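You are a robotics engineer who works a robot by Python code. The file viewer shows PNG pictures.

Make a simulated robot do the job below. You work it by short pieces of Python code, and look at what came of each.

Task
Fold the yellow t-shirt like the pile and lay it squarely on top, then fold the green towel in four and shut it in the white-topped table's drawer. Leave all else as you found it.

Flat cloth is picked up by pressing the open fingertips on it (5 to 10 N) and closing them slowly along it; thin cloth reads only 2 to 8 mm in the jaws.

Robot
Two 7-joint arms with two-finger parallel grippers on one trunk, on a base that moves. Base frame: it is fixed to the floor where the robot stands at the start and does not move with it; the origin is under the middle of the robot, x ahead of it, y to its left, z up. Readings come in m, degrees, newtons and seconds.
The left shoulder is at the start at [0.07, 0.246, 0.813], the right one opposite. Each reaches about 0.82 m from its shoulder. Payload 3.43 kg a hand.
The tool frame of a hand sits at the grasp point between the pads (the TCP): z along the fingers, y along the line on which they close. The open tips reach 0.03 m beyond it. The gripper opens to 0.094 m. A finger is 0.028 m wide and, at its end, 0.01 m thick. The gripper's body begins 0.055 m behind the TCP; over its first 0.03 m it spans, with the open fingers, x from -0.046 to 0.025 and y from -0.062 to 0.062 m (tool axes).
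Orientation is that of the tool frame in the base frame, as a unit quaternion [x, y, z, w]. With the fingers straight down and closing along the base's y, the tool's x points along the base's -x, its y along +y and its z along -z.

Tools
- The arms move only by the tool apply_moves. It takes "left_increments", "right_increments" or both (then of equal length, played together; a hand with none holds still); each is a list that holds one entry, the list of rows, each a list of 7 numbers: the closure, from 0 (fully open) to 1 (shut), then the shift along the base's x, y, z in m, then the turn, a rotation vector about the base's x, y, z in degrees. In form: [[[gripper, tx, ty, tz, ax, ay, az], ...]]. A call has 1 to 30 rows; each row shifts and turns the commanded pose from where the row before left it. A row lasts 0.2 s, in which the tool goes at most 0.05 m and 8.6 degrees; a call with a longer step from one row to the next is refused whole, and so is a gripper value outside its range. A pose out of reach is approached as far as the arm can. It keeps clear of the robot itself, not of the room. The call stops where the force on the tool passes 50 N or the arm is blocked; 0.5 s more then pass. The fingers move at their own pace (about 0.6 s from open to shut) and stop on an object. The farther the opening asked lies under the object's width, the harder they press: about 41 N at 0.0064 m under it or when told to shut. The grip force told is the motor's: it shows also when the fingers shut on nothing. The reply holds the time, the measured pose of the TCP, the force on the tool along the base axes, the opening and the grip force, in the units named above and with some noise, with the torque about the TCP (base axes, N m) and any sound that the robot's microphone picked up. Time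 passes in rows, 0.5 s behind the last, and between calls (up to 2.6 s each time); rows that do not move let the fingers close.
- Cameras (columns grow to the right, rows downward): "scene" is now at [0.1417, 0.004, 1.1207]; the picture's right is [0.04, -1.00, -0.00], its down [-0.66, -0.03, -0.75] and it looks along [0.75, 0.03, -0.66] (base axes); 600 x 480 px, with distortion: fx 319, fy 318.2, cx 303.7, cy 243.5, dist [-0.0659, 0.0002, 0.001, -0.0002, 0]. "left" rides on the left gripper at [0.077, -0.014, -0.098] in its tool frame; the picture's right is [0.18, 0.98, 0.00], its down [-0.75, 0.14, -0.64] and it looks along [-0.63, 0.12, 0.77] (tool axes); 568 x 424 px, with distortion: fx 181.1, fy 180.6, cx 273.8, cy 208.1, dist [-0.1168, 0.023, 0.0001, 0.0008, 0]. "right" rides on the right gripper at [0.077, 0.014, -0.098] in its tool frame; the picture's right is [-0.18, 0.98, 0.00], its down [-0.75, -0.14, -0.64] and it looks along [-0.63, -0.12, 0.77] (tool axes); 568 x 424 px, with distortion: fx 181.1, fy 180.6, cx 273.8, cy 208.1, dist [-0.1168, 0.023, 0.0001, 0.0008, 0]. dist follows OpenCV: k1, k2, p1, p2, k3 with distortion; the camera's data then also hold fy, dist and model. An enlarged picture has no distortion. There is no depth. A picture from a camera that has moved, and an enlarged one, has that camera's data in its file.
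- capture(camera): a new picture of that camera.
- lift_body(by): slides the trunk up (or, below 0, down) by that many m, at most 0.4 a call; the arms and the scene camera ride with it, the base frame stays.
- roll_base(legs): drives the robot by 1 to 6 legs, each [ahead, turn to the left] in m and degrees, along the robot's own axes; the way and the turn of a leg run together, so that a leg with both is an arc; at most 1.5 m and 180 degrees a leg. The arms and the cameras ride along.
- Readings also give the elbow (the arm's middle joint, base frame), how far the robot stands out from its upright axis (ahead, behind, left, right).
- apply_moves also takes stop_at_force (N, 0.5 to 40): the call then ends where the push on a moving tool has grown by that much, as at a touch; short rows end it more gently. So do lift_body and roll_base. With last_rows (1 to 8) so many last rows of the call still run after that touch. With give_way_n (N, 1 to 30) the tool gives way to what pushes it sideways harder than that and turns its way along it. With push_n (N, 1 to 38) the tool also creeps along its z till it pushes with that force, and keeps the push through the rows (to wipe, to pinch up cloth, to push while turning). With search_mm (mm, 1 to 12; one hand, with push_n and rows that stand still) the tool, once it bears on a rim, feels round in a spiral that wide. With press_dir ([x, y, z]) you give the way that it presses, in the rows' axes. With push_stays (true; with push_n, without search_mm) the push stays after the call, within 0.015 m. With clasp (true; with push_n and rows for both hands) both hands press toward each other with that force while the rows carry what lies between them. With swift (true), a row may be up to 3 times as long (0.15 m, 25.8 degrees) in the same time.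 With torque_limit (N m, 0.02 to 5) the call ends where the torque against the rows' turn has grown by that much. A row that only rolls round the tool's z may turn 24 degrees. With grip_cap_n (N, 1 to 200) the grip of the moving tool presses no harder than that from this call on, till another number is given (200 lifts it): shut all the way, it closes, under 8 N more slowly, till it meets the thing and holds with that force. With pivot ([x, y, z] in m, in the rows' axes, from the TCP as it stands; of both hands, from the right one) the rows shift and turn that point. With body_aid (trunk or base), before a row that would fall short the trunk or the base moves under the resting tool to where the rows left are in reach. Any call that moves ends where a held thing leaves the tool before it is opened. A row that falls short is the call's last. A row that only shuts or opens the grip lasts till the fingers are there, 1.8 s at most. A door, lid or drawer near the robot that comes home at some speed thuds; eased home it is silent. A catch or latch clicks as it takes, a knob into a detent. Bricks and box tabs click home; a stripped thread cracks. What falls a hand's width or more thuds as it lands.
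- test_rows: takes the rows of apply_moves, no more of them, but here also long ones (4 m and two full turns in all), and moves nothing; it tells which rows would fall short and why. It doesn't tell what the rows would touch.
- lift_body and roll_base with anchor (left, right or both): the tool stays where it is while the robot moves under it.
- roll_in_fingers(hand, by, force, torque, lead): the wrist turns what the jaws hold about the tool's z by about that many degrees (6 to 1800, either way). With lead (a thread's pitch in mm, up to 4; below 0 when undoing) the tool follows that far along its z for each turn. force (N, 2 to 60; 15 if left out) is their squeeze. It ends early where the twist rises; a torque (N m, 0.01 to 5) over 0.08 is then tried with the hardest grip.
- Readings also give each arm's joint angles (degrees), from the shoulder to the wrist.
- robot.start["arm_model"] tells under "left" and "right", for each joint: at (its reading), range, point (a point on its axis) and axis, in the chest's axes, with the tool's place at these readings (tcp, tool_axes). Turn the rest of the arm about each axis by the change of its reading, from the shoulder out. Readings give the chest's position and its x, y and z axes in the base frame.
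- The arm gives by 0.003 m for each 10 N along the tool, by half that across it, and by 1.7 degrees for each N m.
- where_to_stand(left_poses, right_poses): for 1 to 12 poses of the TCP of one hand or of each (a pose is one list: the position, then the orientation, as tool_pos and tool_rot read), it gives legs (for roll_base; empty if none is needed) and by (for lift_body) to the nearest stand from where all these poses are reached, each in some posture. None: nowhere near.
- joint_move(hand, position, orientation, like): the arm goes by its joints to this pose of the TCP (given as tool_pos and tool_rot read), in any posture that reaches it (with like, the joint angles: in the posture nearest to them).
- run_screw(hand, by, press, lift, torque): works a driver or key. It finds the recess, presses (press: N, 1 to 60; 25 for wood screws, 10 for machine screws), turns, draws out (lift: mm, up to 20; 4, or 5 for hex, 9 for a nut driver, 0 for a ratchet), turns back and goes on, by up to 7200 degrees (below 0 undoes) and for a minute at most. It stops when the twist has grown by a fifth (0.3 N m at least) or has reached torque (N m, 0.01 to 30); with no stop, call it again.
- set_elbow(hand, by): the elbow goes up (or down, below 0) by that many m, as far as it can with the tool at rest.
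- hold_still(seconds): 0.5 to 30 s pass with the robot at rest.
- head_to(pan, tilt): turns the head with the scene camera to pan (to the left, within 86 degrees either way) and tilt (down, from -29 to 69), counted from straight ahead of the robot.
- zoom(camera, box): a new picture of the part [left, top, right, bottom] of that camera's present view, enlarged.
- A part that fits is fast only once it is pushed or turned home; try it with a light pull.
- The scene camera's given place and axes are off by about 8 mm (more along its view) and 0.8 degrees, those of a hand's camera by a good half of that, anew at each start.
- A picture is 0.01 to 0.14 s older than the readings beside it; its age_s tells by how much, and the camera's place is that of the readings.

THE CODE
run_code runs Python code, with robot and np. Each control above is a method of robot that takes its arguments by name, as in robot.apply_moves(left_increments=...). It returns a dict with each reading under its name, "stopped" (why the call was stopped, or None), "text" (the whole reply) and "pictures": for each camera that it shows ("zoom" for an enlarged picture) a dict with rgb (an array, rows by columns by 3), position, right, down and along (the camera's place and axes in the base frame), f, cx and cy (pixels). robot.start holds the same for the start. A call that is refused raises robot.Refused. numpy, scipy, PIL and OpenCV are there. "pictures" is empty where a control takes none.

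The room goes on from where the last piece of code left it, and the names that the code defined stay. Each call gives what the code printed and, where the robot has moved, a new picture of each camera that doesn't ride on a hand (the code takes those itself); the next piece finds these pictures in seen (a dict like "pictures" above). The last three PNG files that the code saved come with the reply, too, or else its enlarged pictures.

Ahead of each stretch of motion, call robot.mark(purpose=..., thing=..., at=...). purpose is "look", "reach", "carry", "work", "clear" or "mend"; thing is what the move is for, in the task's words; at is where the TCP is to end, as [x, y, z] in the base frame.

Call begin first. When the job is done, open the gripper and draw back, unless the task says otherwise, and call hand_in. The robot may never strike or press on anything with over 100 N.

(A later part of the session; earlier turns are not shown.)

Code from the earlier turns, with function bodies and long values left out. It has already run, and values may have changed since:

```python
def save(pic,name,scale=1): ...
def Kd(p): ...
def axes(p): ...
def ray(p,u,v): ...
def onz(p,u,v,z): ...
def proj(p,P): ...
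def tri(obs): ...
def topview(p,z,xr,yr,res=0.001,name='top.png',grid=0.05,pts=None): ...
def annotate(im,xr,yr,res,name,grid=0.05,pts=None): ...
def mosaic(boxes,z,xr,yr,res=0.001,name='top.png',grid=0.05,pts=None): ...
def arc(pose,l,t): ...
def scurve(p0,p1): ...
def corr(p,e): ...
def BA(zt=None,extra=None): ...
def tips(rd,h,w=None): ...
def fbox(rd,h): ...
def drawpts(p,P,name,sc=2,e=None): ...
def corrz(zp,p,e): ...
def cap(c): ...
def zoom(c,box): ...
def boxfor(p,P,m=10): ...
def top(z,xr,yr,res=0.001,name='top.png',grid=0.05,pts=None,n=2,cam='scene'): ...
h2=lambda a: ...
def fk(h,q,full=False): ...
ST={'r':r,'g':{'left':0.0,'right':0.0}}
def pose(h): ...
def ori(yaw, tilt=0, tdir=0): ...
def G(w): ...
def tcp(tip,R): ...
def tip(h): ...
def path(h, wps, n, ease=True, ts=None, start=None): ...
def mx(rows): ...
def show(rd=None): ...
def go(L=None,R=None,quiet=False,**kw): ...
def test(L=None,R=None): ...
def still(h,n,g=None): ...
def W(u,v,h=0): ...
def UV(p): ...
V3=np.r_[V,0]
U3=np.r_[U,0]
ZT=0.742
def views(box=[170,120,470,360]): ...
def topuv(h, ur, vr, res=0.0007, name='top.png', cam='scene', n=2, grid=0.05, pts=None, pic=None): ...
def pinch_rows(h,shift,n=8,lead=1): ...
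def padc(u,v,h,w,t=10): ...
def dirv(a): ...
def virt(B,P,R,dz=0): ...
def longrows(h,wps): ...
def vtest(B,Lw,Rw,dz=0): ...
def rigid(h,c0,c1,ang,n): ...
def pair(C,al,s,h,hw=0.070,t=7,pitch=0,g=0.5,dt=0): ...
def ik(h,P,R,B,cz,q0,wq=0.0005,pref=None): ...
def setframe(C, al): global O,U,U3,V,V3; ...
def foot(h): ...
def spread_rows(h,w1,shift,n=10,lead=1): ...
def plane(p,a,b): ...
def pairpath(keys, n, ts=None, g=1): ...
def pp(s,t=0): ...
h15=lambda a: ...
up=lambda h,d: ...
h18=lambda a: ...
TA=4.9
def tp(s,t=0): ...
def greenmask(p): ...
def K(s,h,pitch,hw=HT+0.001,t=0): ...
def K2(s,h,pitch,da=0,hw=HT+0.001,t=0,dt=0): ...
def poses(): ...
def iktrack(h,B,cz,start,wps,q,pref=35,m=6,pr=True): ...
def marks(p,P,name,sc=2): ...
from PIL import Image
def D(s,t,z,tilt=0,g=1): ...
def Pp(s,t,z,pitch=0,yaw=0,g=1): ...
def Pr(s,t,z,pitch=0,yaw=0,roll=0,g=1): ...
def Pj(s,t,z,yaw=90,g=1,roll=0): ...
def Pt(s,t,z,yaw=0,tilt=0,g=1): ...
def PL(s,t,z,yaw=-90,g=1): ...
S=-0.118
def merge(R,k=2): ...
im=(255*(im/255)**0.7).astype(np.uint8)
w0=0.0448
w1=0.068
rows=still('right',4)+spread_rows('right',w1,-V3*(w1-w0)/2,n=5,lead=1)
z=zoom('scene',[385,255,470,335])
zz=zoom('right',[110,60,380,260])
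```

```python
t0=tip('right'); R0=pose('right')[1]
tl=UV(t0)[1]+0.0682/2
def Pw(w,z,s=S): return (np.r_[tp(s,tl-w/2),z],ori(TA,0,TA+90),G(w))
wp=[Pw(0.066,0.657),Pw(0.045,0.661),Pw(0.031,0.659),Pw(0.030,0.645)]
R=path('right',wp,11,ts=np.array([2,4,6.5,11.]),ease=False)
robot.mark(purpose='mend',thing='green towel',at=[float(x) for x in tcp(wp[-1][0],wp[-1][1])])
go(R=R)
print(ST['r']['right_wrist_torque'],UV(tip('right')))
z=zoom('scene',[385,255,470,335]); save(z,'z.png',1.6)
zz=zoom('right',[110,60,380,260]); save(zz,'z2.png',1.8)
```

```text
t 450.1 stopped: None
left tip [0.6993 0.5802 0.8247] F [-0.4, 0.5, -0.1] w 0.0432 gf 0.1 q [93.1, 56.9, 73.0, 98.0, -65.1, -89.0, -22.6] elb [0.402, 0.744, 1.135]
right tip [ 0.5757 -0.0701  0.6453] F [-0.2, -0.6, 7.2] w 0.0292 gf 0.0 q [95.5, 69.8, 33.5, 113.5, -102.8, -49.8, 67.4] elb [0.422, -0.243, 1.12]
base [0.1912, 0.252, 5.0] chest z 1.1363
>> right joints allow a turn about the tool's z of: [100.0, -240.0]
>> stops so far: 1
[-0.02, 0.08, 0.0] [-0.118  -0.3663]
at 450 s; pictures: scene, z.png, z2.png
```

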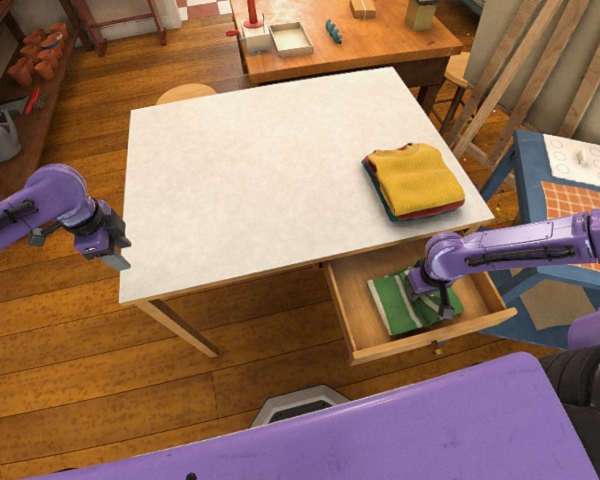

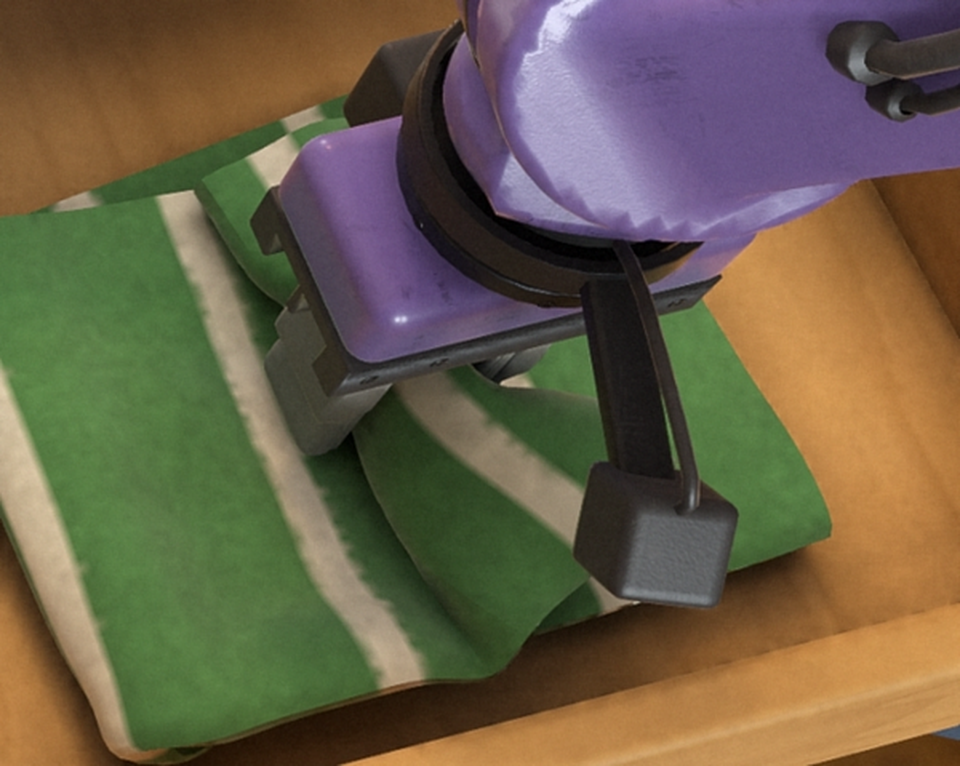

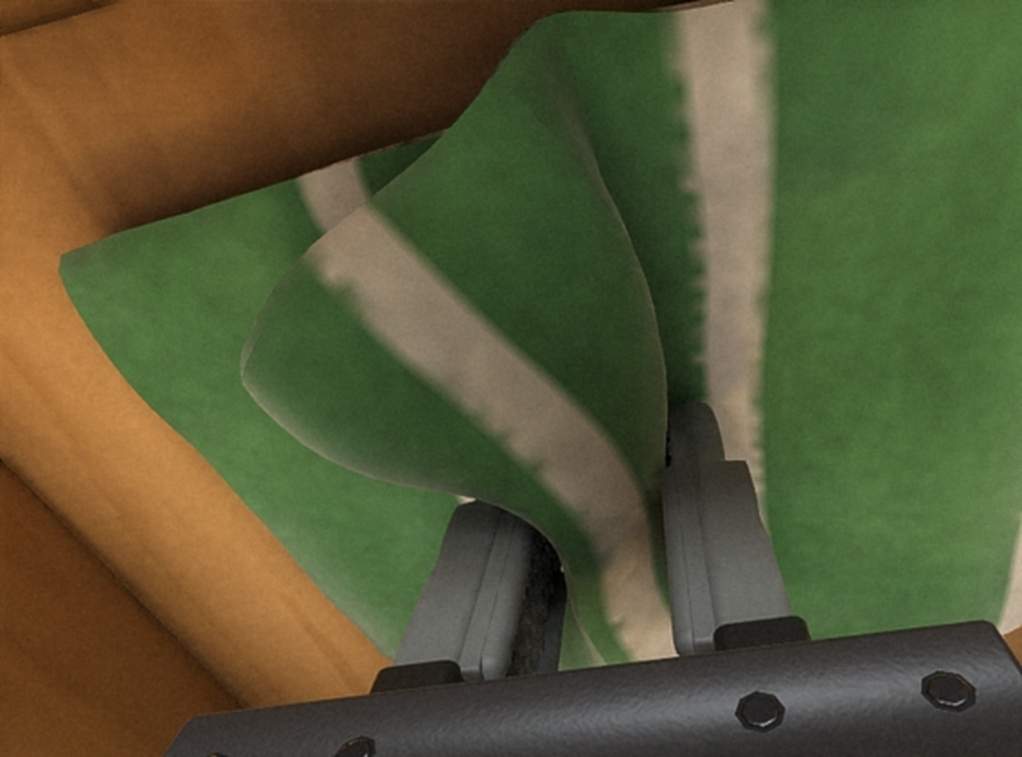

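```python
w0=0.0292; w1=0.09
ST['g']['right']=G(w0)
rows=spread_rows('right',w1,-V3*(w1-w0)/2,n=10,lead=1)
robot.mark(purpose='work',thing='green towel',at=[float(x) for x in pose('right')[0]-V3*(w1-w0)/2])
go(R=rows,push_n=9)
print(ST['r']['right_wrist_torque'],UV(tip('right')))
z=zoom('scene',[375,250,475,340]); save(z,'z.png',1.6)
zz=zoom('right',[110,40,400,260]); save(zz,'z2.png',1.8)
topuv(0.645-ZT,(-0.25,0.03),(-0.55,-0.2),0.0004,name='top2.png',cam='right')
```

```text
t 453.6 stopped: None
left tip [0.6992 0.5802 0.8246] F [-0.1, 0.5, 0.1] w 0.0432 gf 0.0 q [93.1, 56.9, 73.0, 98.0, -65.0, -89.0, -22.6] elb [0.402, 0.744, 1.134]
right tip [ 0.5789 -0.0985  0.643 ] F [0.9, 2.6, 7.7] w 0.088 gf 0.9 q [96.9, 73.6, 32.1, 111.0, -100.3, -47.7, 59.0] elb [0.404, -0.252, 1.12]
base [0.1912, 0.252, 5.0] chest z 1.1362
>> right joints allow a turn about the tool's z of: [110.0, -230.0]
>> stops so far: 1
[0.46, 0.17, -0.03] [-0.1173 -0.3949]
at 454 s; pictures: scene, z.png, z2.png, top2.png
```

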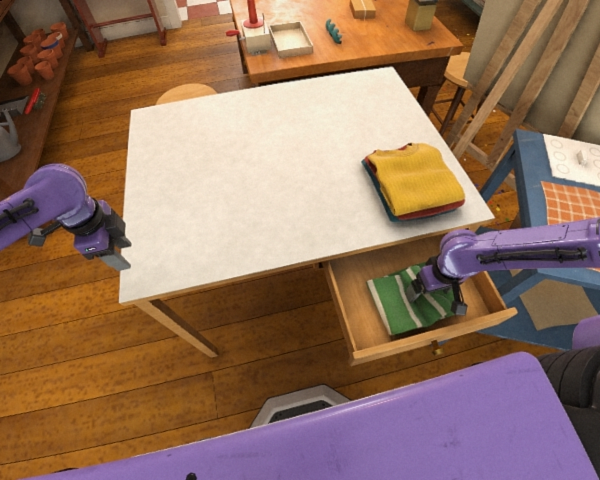

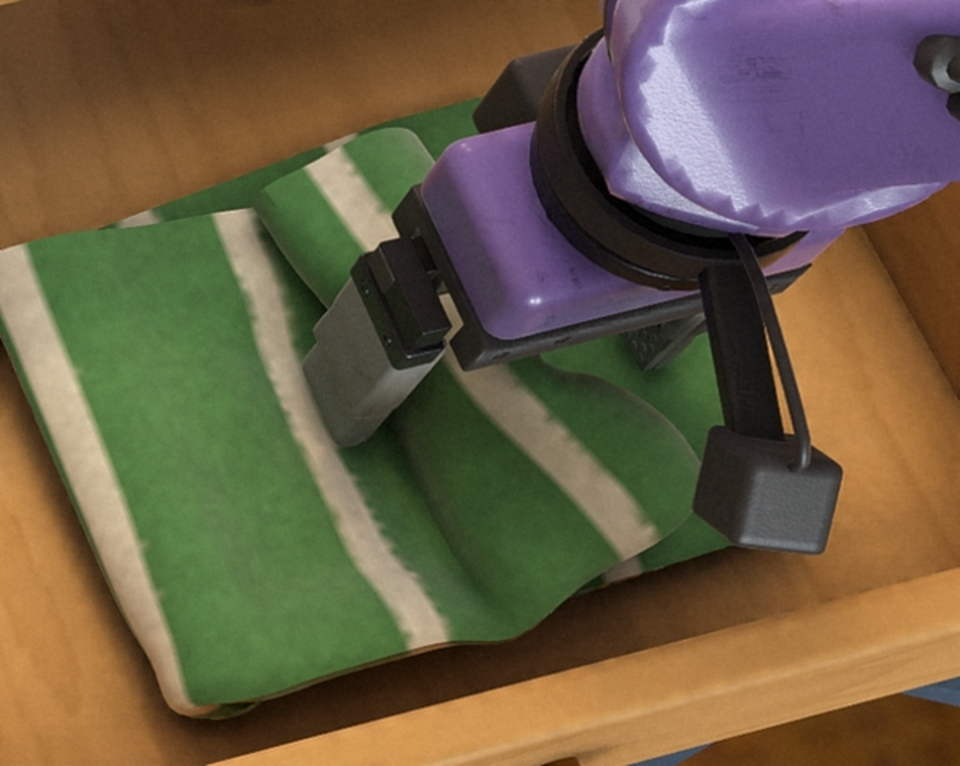

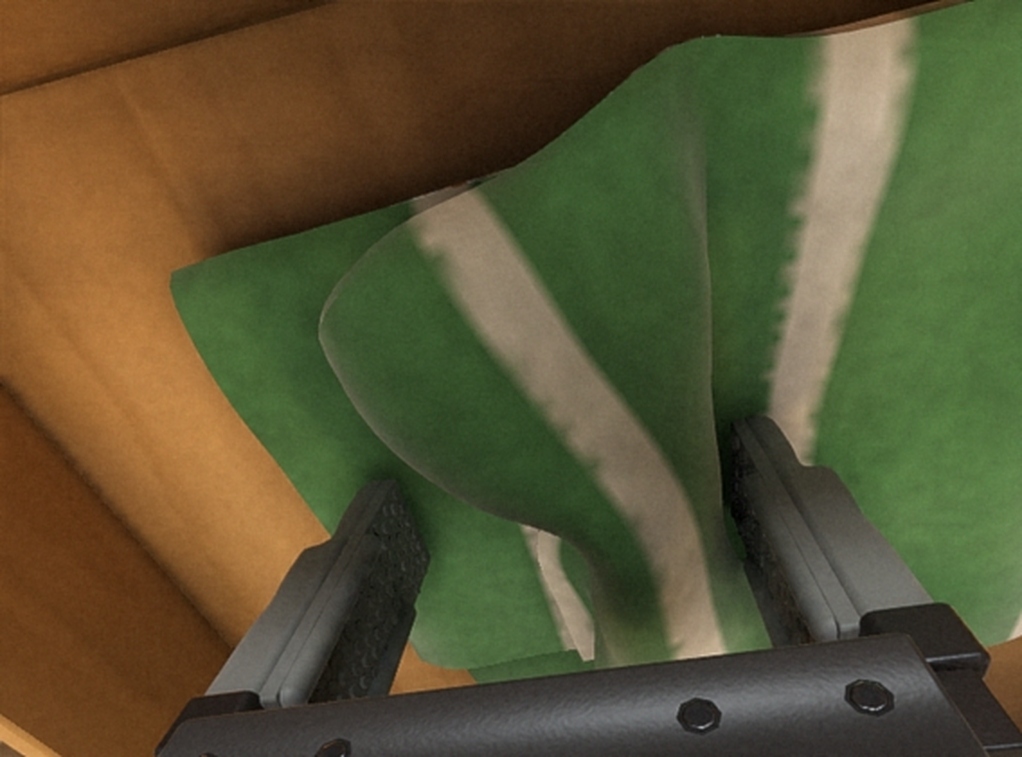

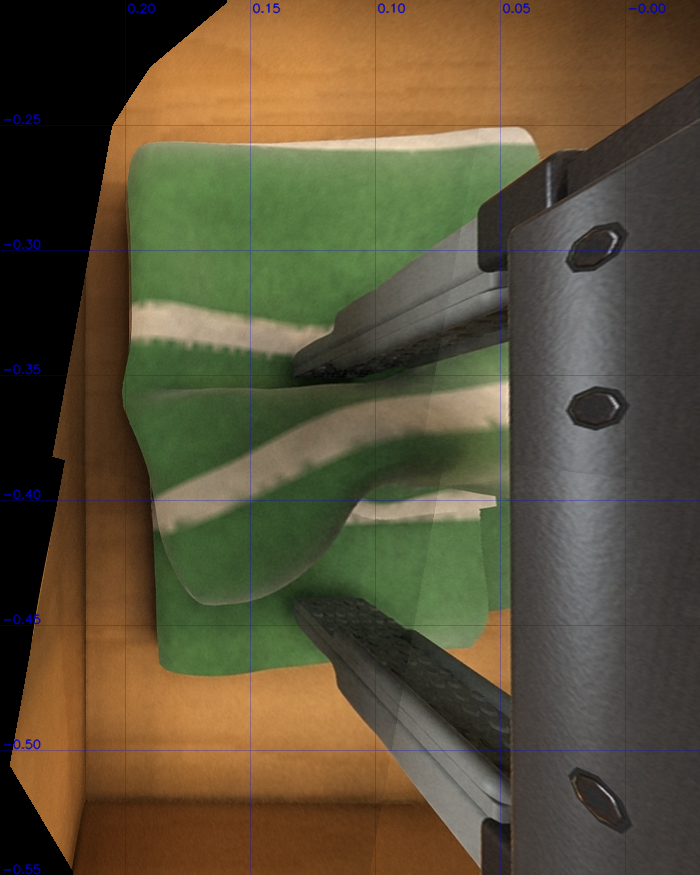

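```python
wp=[(np.r_[tp(S,-0.394),0.665],ori(TA,0,TA+90),G(0.085)),(np.r_[tp(S+0.008,-0.385),0.705],ori(TA,0,TA+90),G(0.07))]
R=path('right',wp,6)
robot.mark(purpose='mend',thing='green towel',at=[float(x) for x in tcp(wp[-1][0],wp[-1][1])])
prA=cap('right'); zA=zz
go(R=R)
z=zoom('scene',[375,250,475,340]); save(z,'z.png',1.6)
zz=zoom('right',[130,40,380,230]); save(zz,'z2.png',1.8)
topuv(0.645-ZT,(-0.25,0.03),(-0.55,-0.2),0.0004,name='top2.png',cam='right')
```

```text
t 455.7 stopped: None
left tip [0.6996 0.5798 0.8246] F [0.1, 0.8, 0.1] w 0.0432 gf 0.0 q [93.1, 56.9, 73.0, 98.0, -65.0, -89.0, -22.6] elb [0.402, 0.744, 1.134]
right tip [ 0.5851 -0.0898  0.7017] F [0.6, 0.0, 0.0] w 0.0691 gf 0.0 q [108.8, 81.0, 31.3, 119.1, -93.5, -63.5, 61.1] elb [0.372, -0.265, 1.129]
base [0.1912, 0.252, 5.0] chest z 1.1361
>> right joints allow a turn about the tool's z of: [110.0, -230.0]
>> stops so far: 1
at 456 s; pictures: scene, z.png, z2.png, top2.png
```

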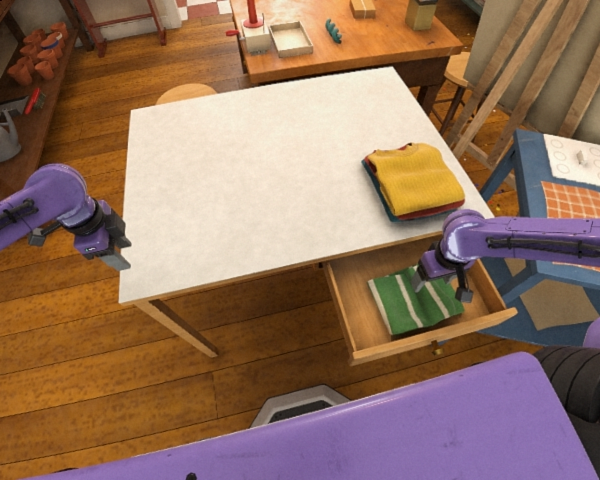

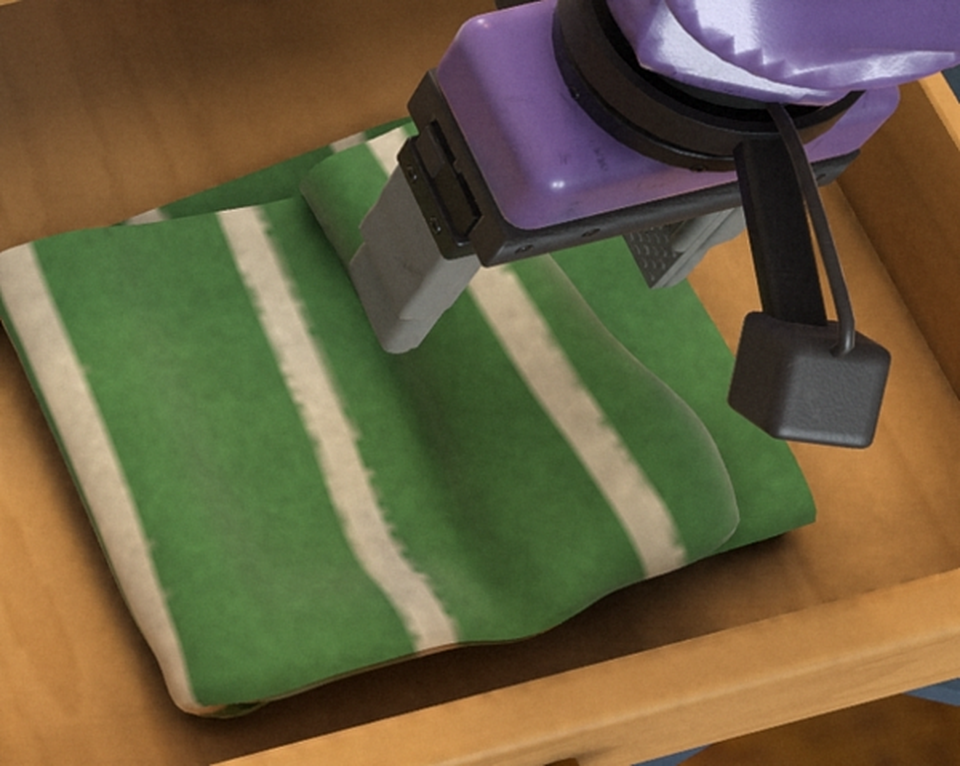

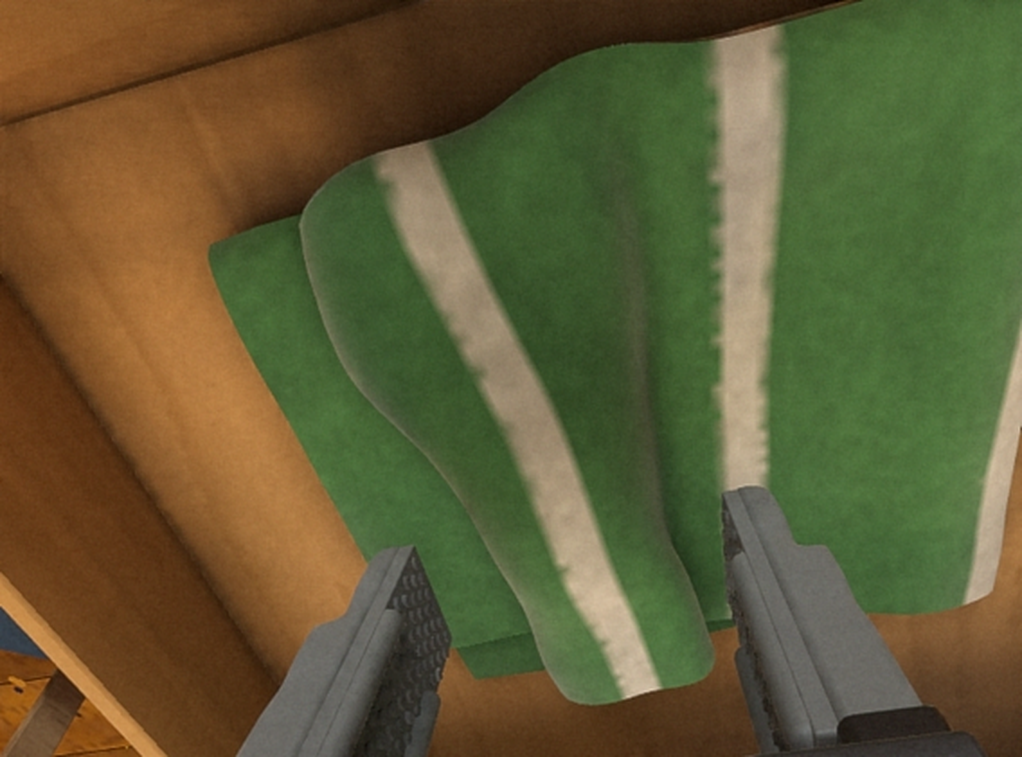

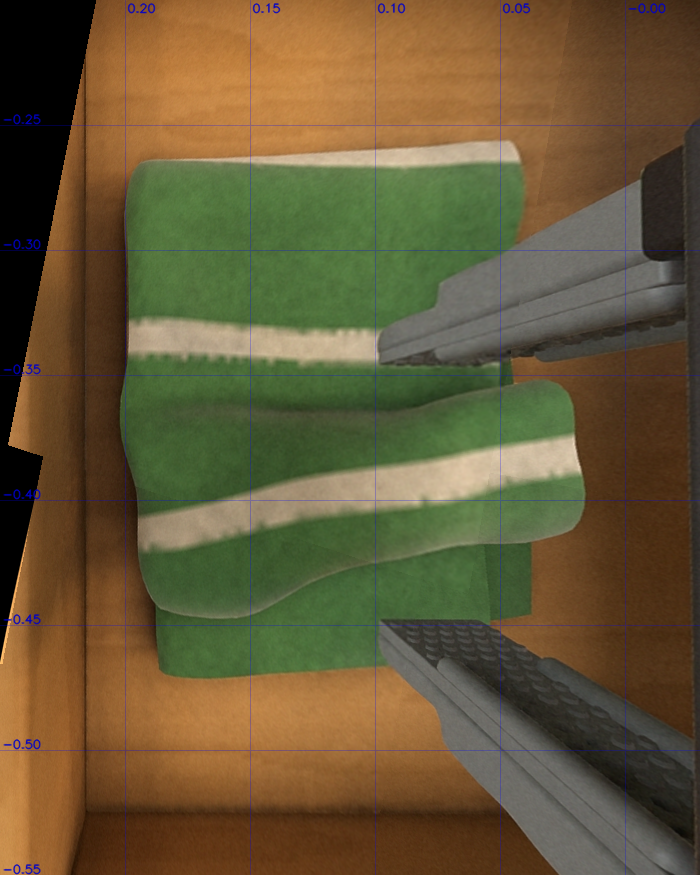

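```python
tc=-0.274; gw=G(0.075)
wp=[Pt(S,-0.32,0.706,0,-3,gw),Pt(S,tc,0.682,0,-7,gw),Pt(S,tc,0.646,0,-7,gw)]
R=path('right',wp,11)
test(None,R)
robot.mark(purpose='reach',thing='green towel',at=[float(x) for x in tcp(wp[-1][0],wp[-1][1])])
go(R=R)
print(ST['r']['right_wrist_torque'],UV(tip('right')))
z=zoom('scene',[350,250,470,350]); save(z,'z.png',1.6)
zz=zoom('right',[110,40,420,260]); save(zz,'z2.png',1.8)
```

```text
R (np.float64(0.0215), np.float64(1.37))
every row is in reach
t 458.4 stopped: None
left tip [0.6996 0.5799 0.8245] F [-0.1, 0.4, -0.1] w 0.0432 gf 0.0 q [93.1, 56.9, 73.0, 98.0, -65.1, -89.0, -22.6] elb [0.402, 0.744, 1.135]
right tip [0.5677 0.0223 0.6464] F [1.0, 0.0, 1.4] w 0.0751 gf 0.1 q [90.8, 49.2, 38.0, 116.7, -105.0, -60.7, 97.1] elb [0.503, -0.177, 1.113]
base [0.1912, 0.252, 5.0] chest z 1.1363
>> right joints allow a turn about the tool's z of: [80.0, -340.0]
>> stops so far: 1
[0.04, 0.12, 0.0] [-0.1181 -0.2736]
at 458 s; pictures: scene, z.png, z2.png
```

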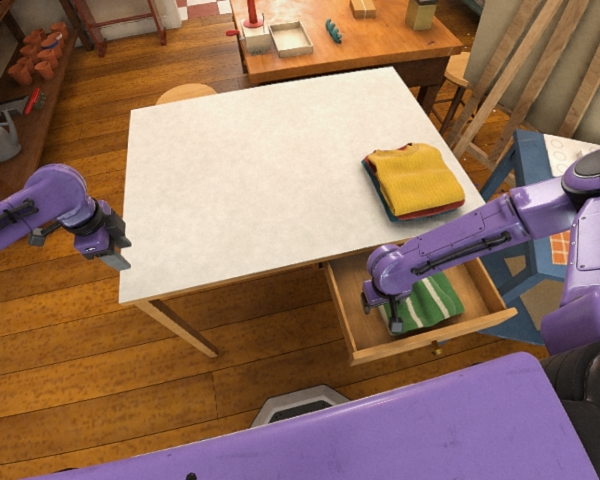

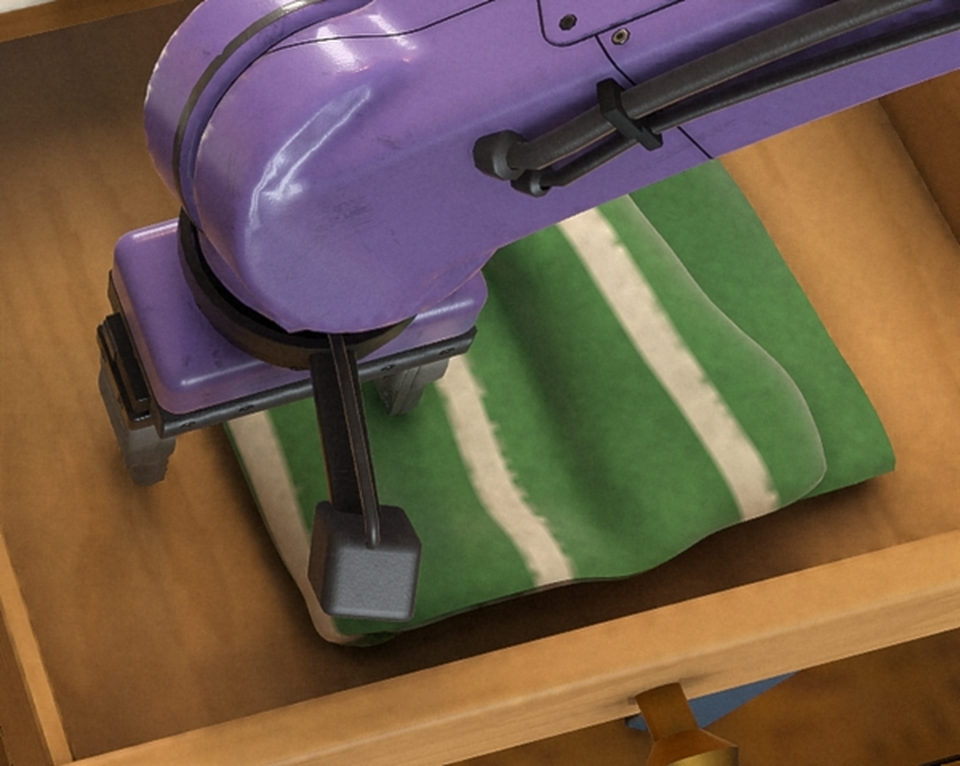

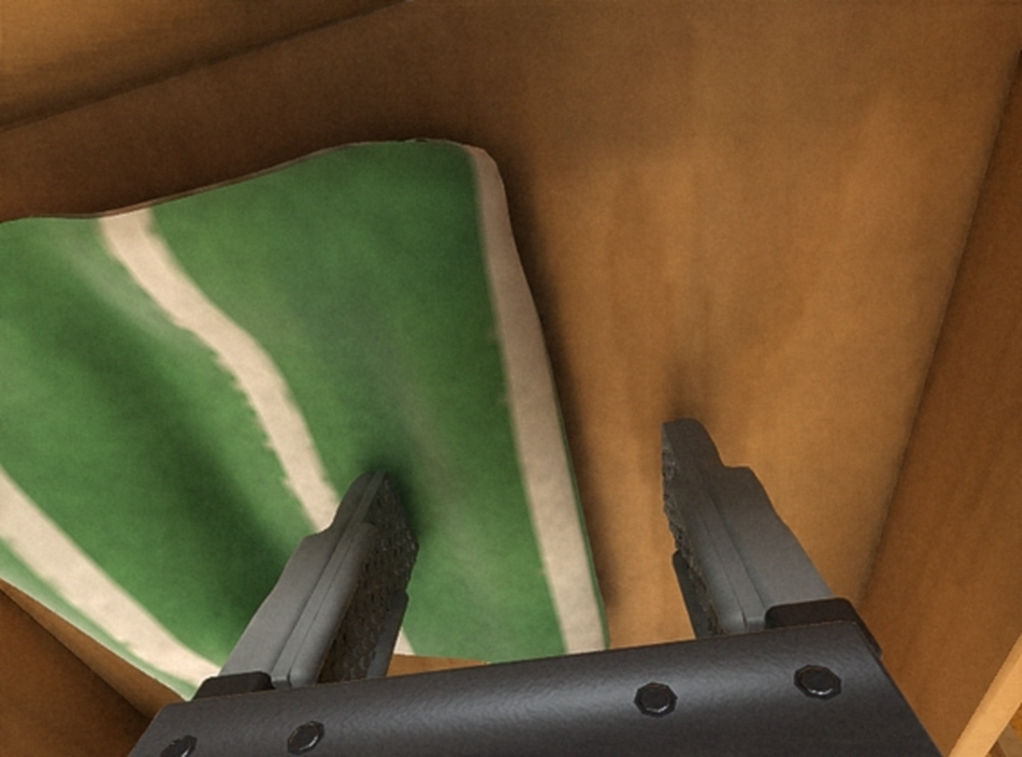

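```python
robot.mark(purpose='reach',thing='green towel',at=[float(x) for x in pose('right')[0]-[0,0,0.006]])
go(R=still('right',8),push_n=8)
print(ST['r']['right_wrist_torque'],UV(tip('right')))
zz=zoom('right',[110,40,420,260]); save(zz,'z2.png',1.8)
```

```text
t 460.4 stopped: None
left tip [0.6994 0.5802 0.8245] F [-0.2, 0.0, 0.1] w 0.0432 gf 0.1 q [93.1, 56.9, 73.0, 98.0, -65.1, -88.9, -22.6] elb [0.402, 0.744, 1.135]
right tip [0.5678 0.0215 0.6396] F [0.5, 0.9, 5.1] w 0.0751 gf 0.1 q [89.7, 48.4, 37.9, 115.5, -105.9, -59.9, 97.4] elb [0.505, -0.175, 1.109]
base [0.1912, 0.252, 5.0] chest z 1.1363
>> right joints allow a turn about the tool's z of: [80.0, -340.0]
>> stops so far: 1
[-0.11, 0.02, 0.01] [-0.1181 -0.2744]
at 460 s; pictures: scene, z2.png
```

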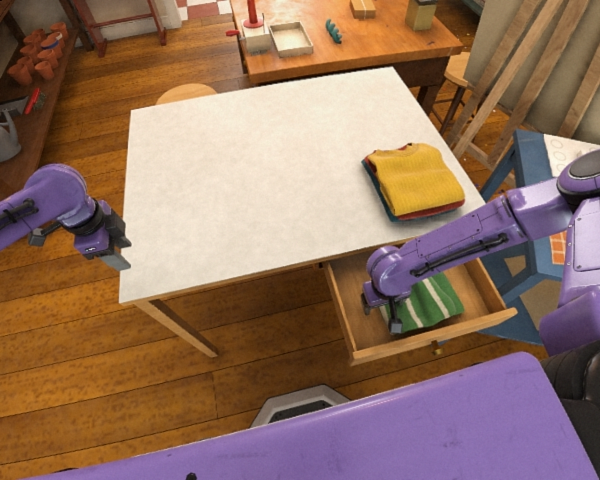

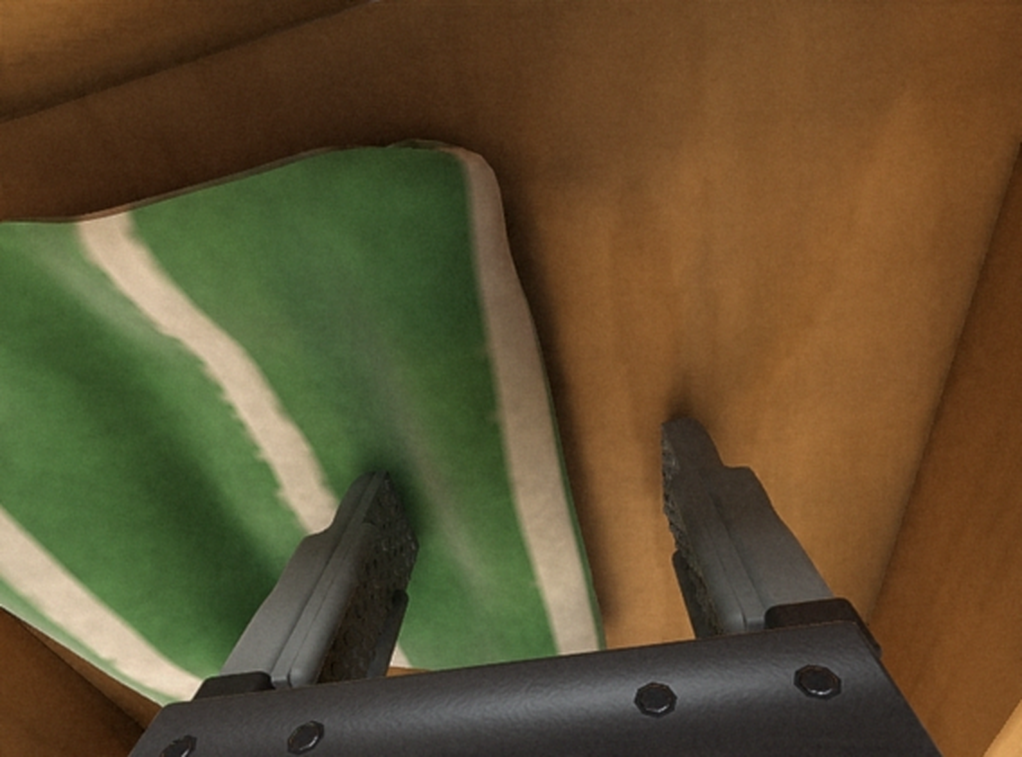

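```python
w0=0.0751; w1=0.018
ST['g']['right']=G(w0)
rows=spread_rows('right',w1,-V3*(w0-w1)/2,n=10,lead=1)+[[1.0,0,0,0,0,0,0]]*3
robot.mark(purpose='reach',thing='green towel',at=[float(x) for x in pose('right')[0]-V3*(w0-w1)/2])
go(R=rows,push_n=8)
print(ST['r']['right_wrist_torque'],UV(tip('right')))
z=zoom('scene',[350,250,470,350]); save(z,'z.png',1.6)
zz=zoom('right',[110,40,420,260]); save(zz,'z2.png',1.8)
```

```text
t 463.6 stopped: None
left tip [0.6995 0.58   0.8247] F [-0.2, 0.7, -0.2] w 0.0432 gf 0.0 q [93.1, 56.8, 73.0, 97.9, -65.0, -89.0, -22.6] elb [0.403, 0.744, 1.135]
right tip [ 0.5708 -0.0055  0.6437] F [2.1, 0.0, 10.3] w 0.0106 gf 37.8 q [92.3, 53.2, 35.4, 116.1, -106.6, -58.3, 92.5] elb [0.489, -0.193, 1.117]
base [0.1912, 0.252, 5.0] chest z 1.1363
>> right joints allow a turn about the tool's z of: [80.0, -340.0]
>> stops so far: 1
[-0.06, 0.08, -0.02] [-0.1174 -0.3016]
at 464 s; pictures: scene, z.png, z2.png
```

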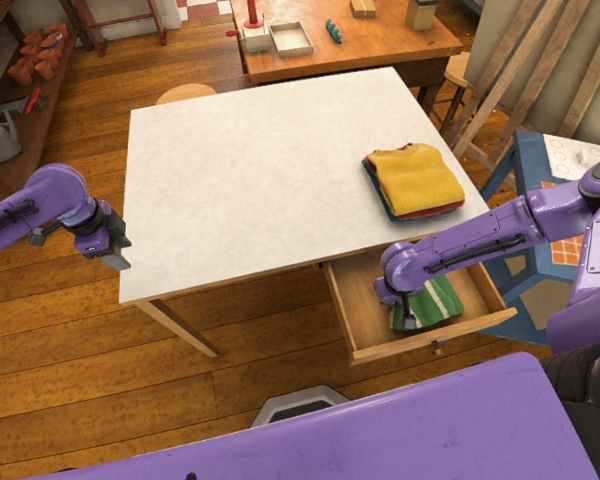

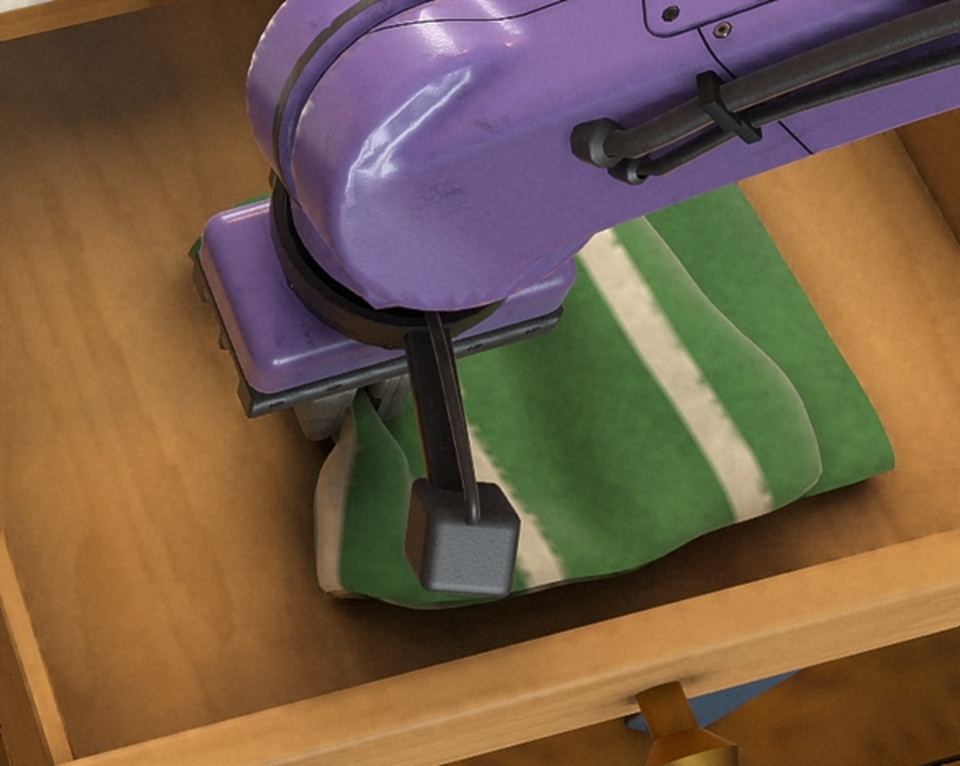

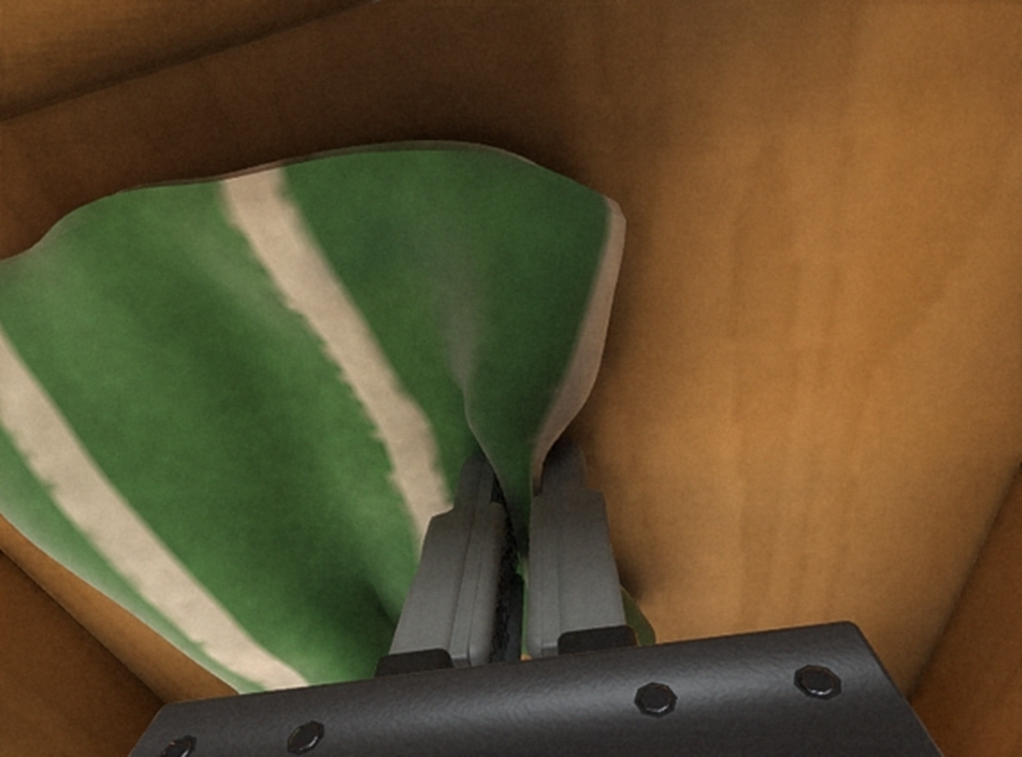

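```python
wp=[Pt(S,-0.315,0.70,0,-5),Pt(S,-0.365,0.80,0,-2),Pt(S,-0.42,0.868,2,0)]
R=path('right',wp,14)
test(None,R)
robot.mark(purpose='mend',thing='green towel',at=[float(x) for x in tcp(wp[-1][0],wp[-1][1])])
go(R=R)
z=zoom('scene',[390,210,540,335]); save(z,'z.png',1.6)
zz=zoom('right',[150,20,420,240]); save(zz,'z2.png',1.8)
```

```text
R (np.float64(0.023), np.float64(0.73))
every row is in reach
t 467.2 stopped: None
left tip [0.7    0.5795 0.8247] F [0.1, 0.7, -0.2] w 0.0432 gf 0.1 q [93.1, 56.8, 73.0, 97.9, -65.0, -89.0, -22.6] elb [0.403, 0.744, 1.135]
right tip [ 0.5798 -0.1256  0.8648] F [0.7, 0.2, -0.4] w 0.0095 gf 32.8 q [128.8, 109.4, 47.7, 131.0, -65.2, -114.3, 62.1] elb [0.26, -0.272, 1.071]
base [0.1912, 0.252, 5.0] chest z 1.1364
>> right joints allow a turn about the tool's z of: [110.0, -260.0]
>> stops so far: 1
at 468 s; pictures: scene, z.png, z2.png
```

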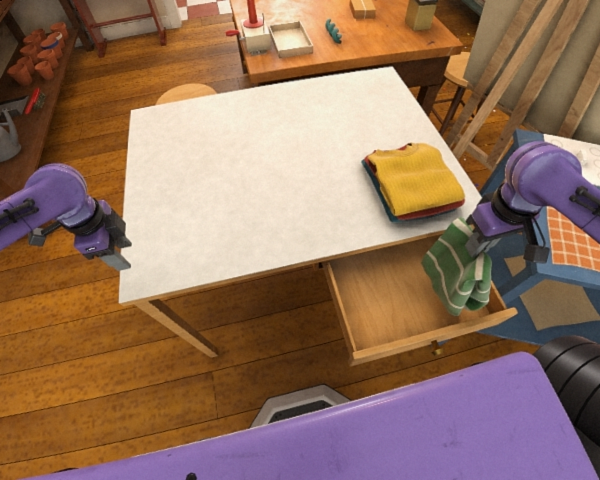

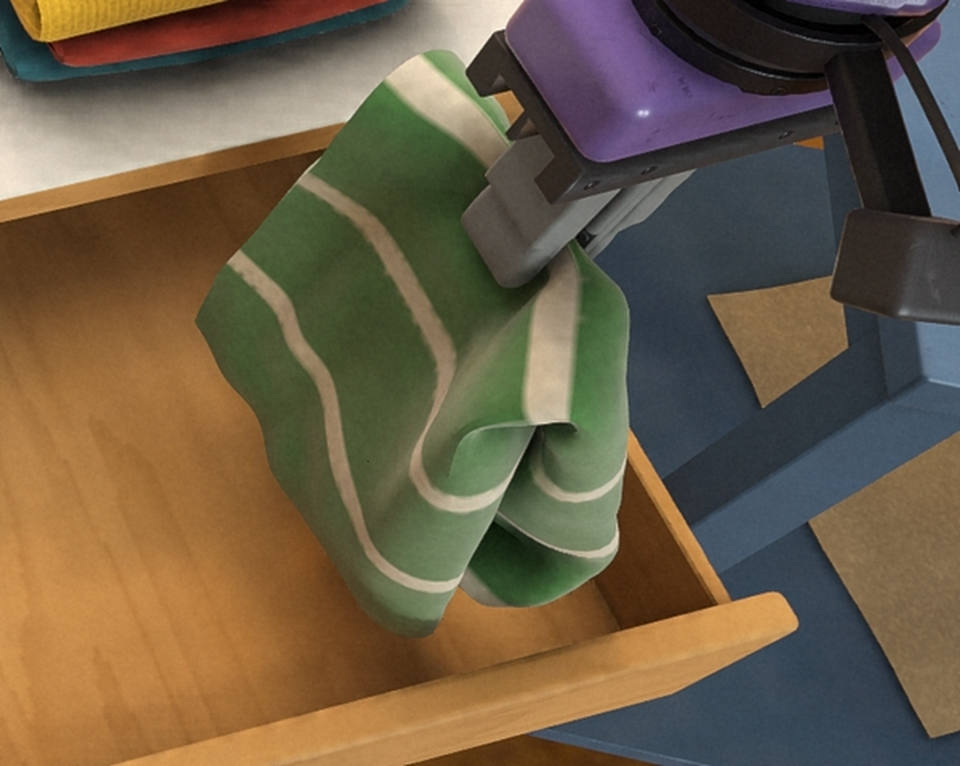

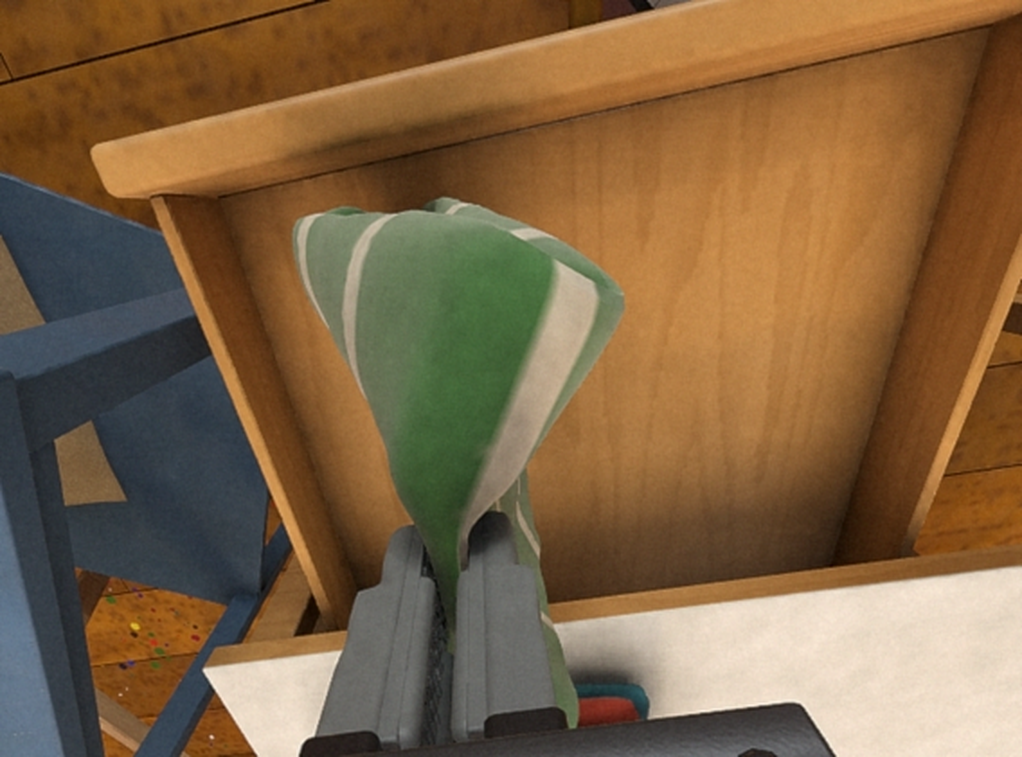

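```python
z2=zoom('scene',[440,275,500,325]); im=z2['rgb'].astype(float); im=(255*(im/255)**0.75).astype(np.uint8); Image.fromarray(im).resize((int(im.shape[1]*1.7),int(im.shape[0]*1.7))).save('z.png')
zz=zoom('right',[215,60,300,120]); save(zz,'z2.png',1.8)
for nm,(u,v) in dict(tubeL=(425,636),farL=(196,322),tubeR=(520,606),endR=(465,590),stripeR=(615,545)).items():
    for zq in (0.655,0.67,0.69,0.71,0.73):
        print(nm,zq,UV(onz(z,u/1.6,v/1.6,zq)).round(3),end='; ')
    print()
```

```text
tubeL 0.655 [-0.195 -0.444]; tubeL 0.67 [-0.198 -0.436]; tubeL 0.69 [-0.201 -0.425]; tubeL 0.71 [-0.205 -0.414]; tubeL 0.73 [-0.208 -0.403]; 
farL 0.655 [-0.04  -0.414]; farL 0.67 [-0.046 -0.406]; farL 0.69 [-0.053 -0.396]; farL 0.71 [-0.061 -0.386]; farL 0.73 [-0.069 -0.376]; 
tubeR 0.655 [-0.193 -0.488]; tubeR 0.67 [-0.196 -0.479]; tubeR 0.69 [-0.199 -0.467]; tubeR 0.71 [-0.203 -0.455]; tubeR 0.73 [-0.206 -0.443]; 
endR 0.655 [-0.181 -0.469]; endR 0.67 [-0.184 -0.461]; endR 0.69 [-0.188 -0.449]; endR 0.71 [-0.192 -0.438]; endR 0.73 [-0.196 -0.426]; 
stripeR 0.655 [-0.179 -0.539]; stripeR 0.67 [-0.182 -0.529]; stripeR 0.69 [-0.186 -0.516]; stripeR 0.71 [-0.19  -0.502]; stripeR 0.73 [-0.194 -0.489];
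at 469 s; pictures: z.png, z2.png
```

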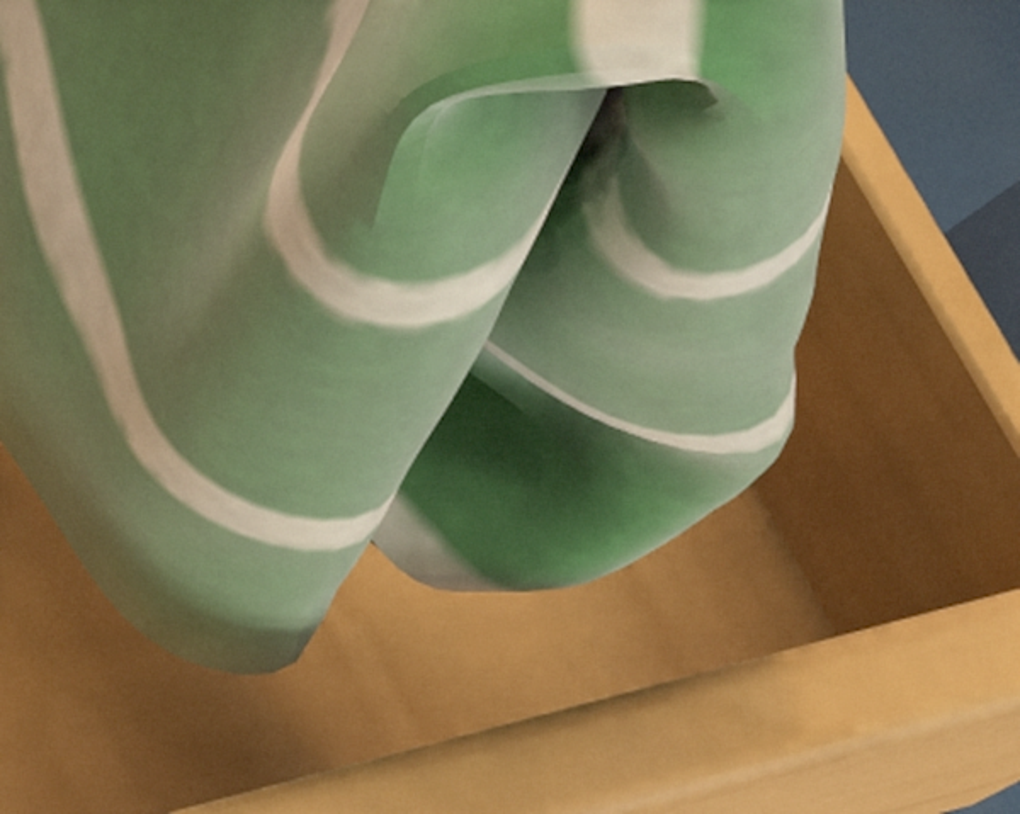

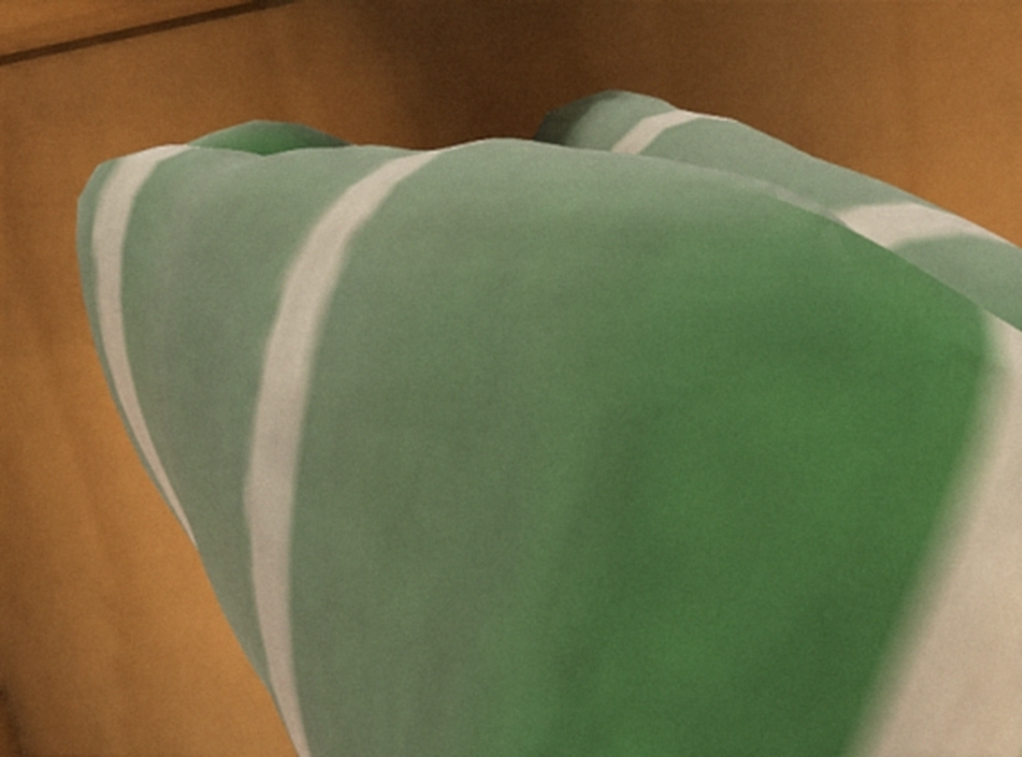

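```python
def srow(dt,dz=0,tilt=0): 
    v=V3*dt+np.array([0,0,dz]); return [1.0,*map(float,v),*map(float,U3*tilt)]
rows=[srow(0.047,0.012),srow(0.048,0.008),srow(-0.048),srow(-0.048),srow(0.048),srow(0.048),srow(-0.048),srow(-0.04),srow(-0.007),srow(0),srow(0),srow(0)]
test(None,rows)
robot.mark(purpose='mend',thing='green towel',at=[float(x) for x in pose('right')[0]+[0,0,0.02]])
go(R=rows)
z=zoom('scene',[390,210,540,335]); save(z,'z.png',1.6)
zz=zoom('right',[150,20,420,240]); save(zz,'z2.png',1.8)
```

```text
R (np.float64(0.0487), np.float64(0.0))
every row is in reach
t 471.5 stopped: None
left tip [0.6999 0.5795 0.8247] F [-0.1, 0.4, 0.4] w 0.0432 gf 0.1 q [93.1, 56.8, 73.0, 97.9, -65.0, -89.0, -22.6] elb [0.403, 0.744, 1.135]
right tip [ 0.5793 -0.125   0.8838] F [0.4, 0.2, -0.3] w 0.0095 gf 32.6 q [129.2, 109.0, 50.8, 131.5, -60.3, -118.5, 64.4] elb [0.262, -0.272, 1.073]
base [0.1912, 0.252, 5.0] chest z 1.1364
>> right joints allow a turn about the tool's z of: [110.0, -260.0]
>> stops so far: 1
at 472 s; pictures: scene, z.png, z2.png
```

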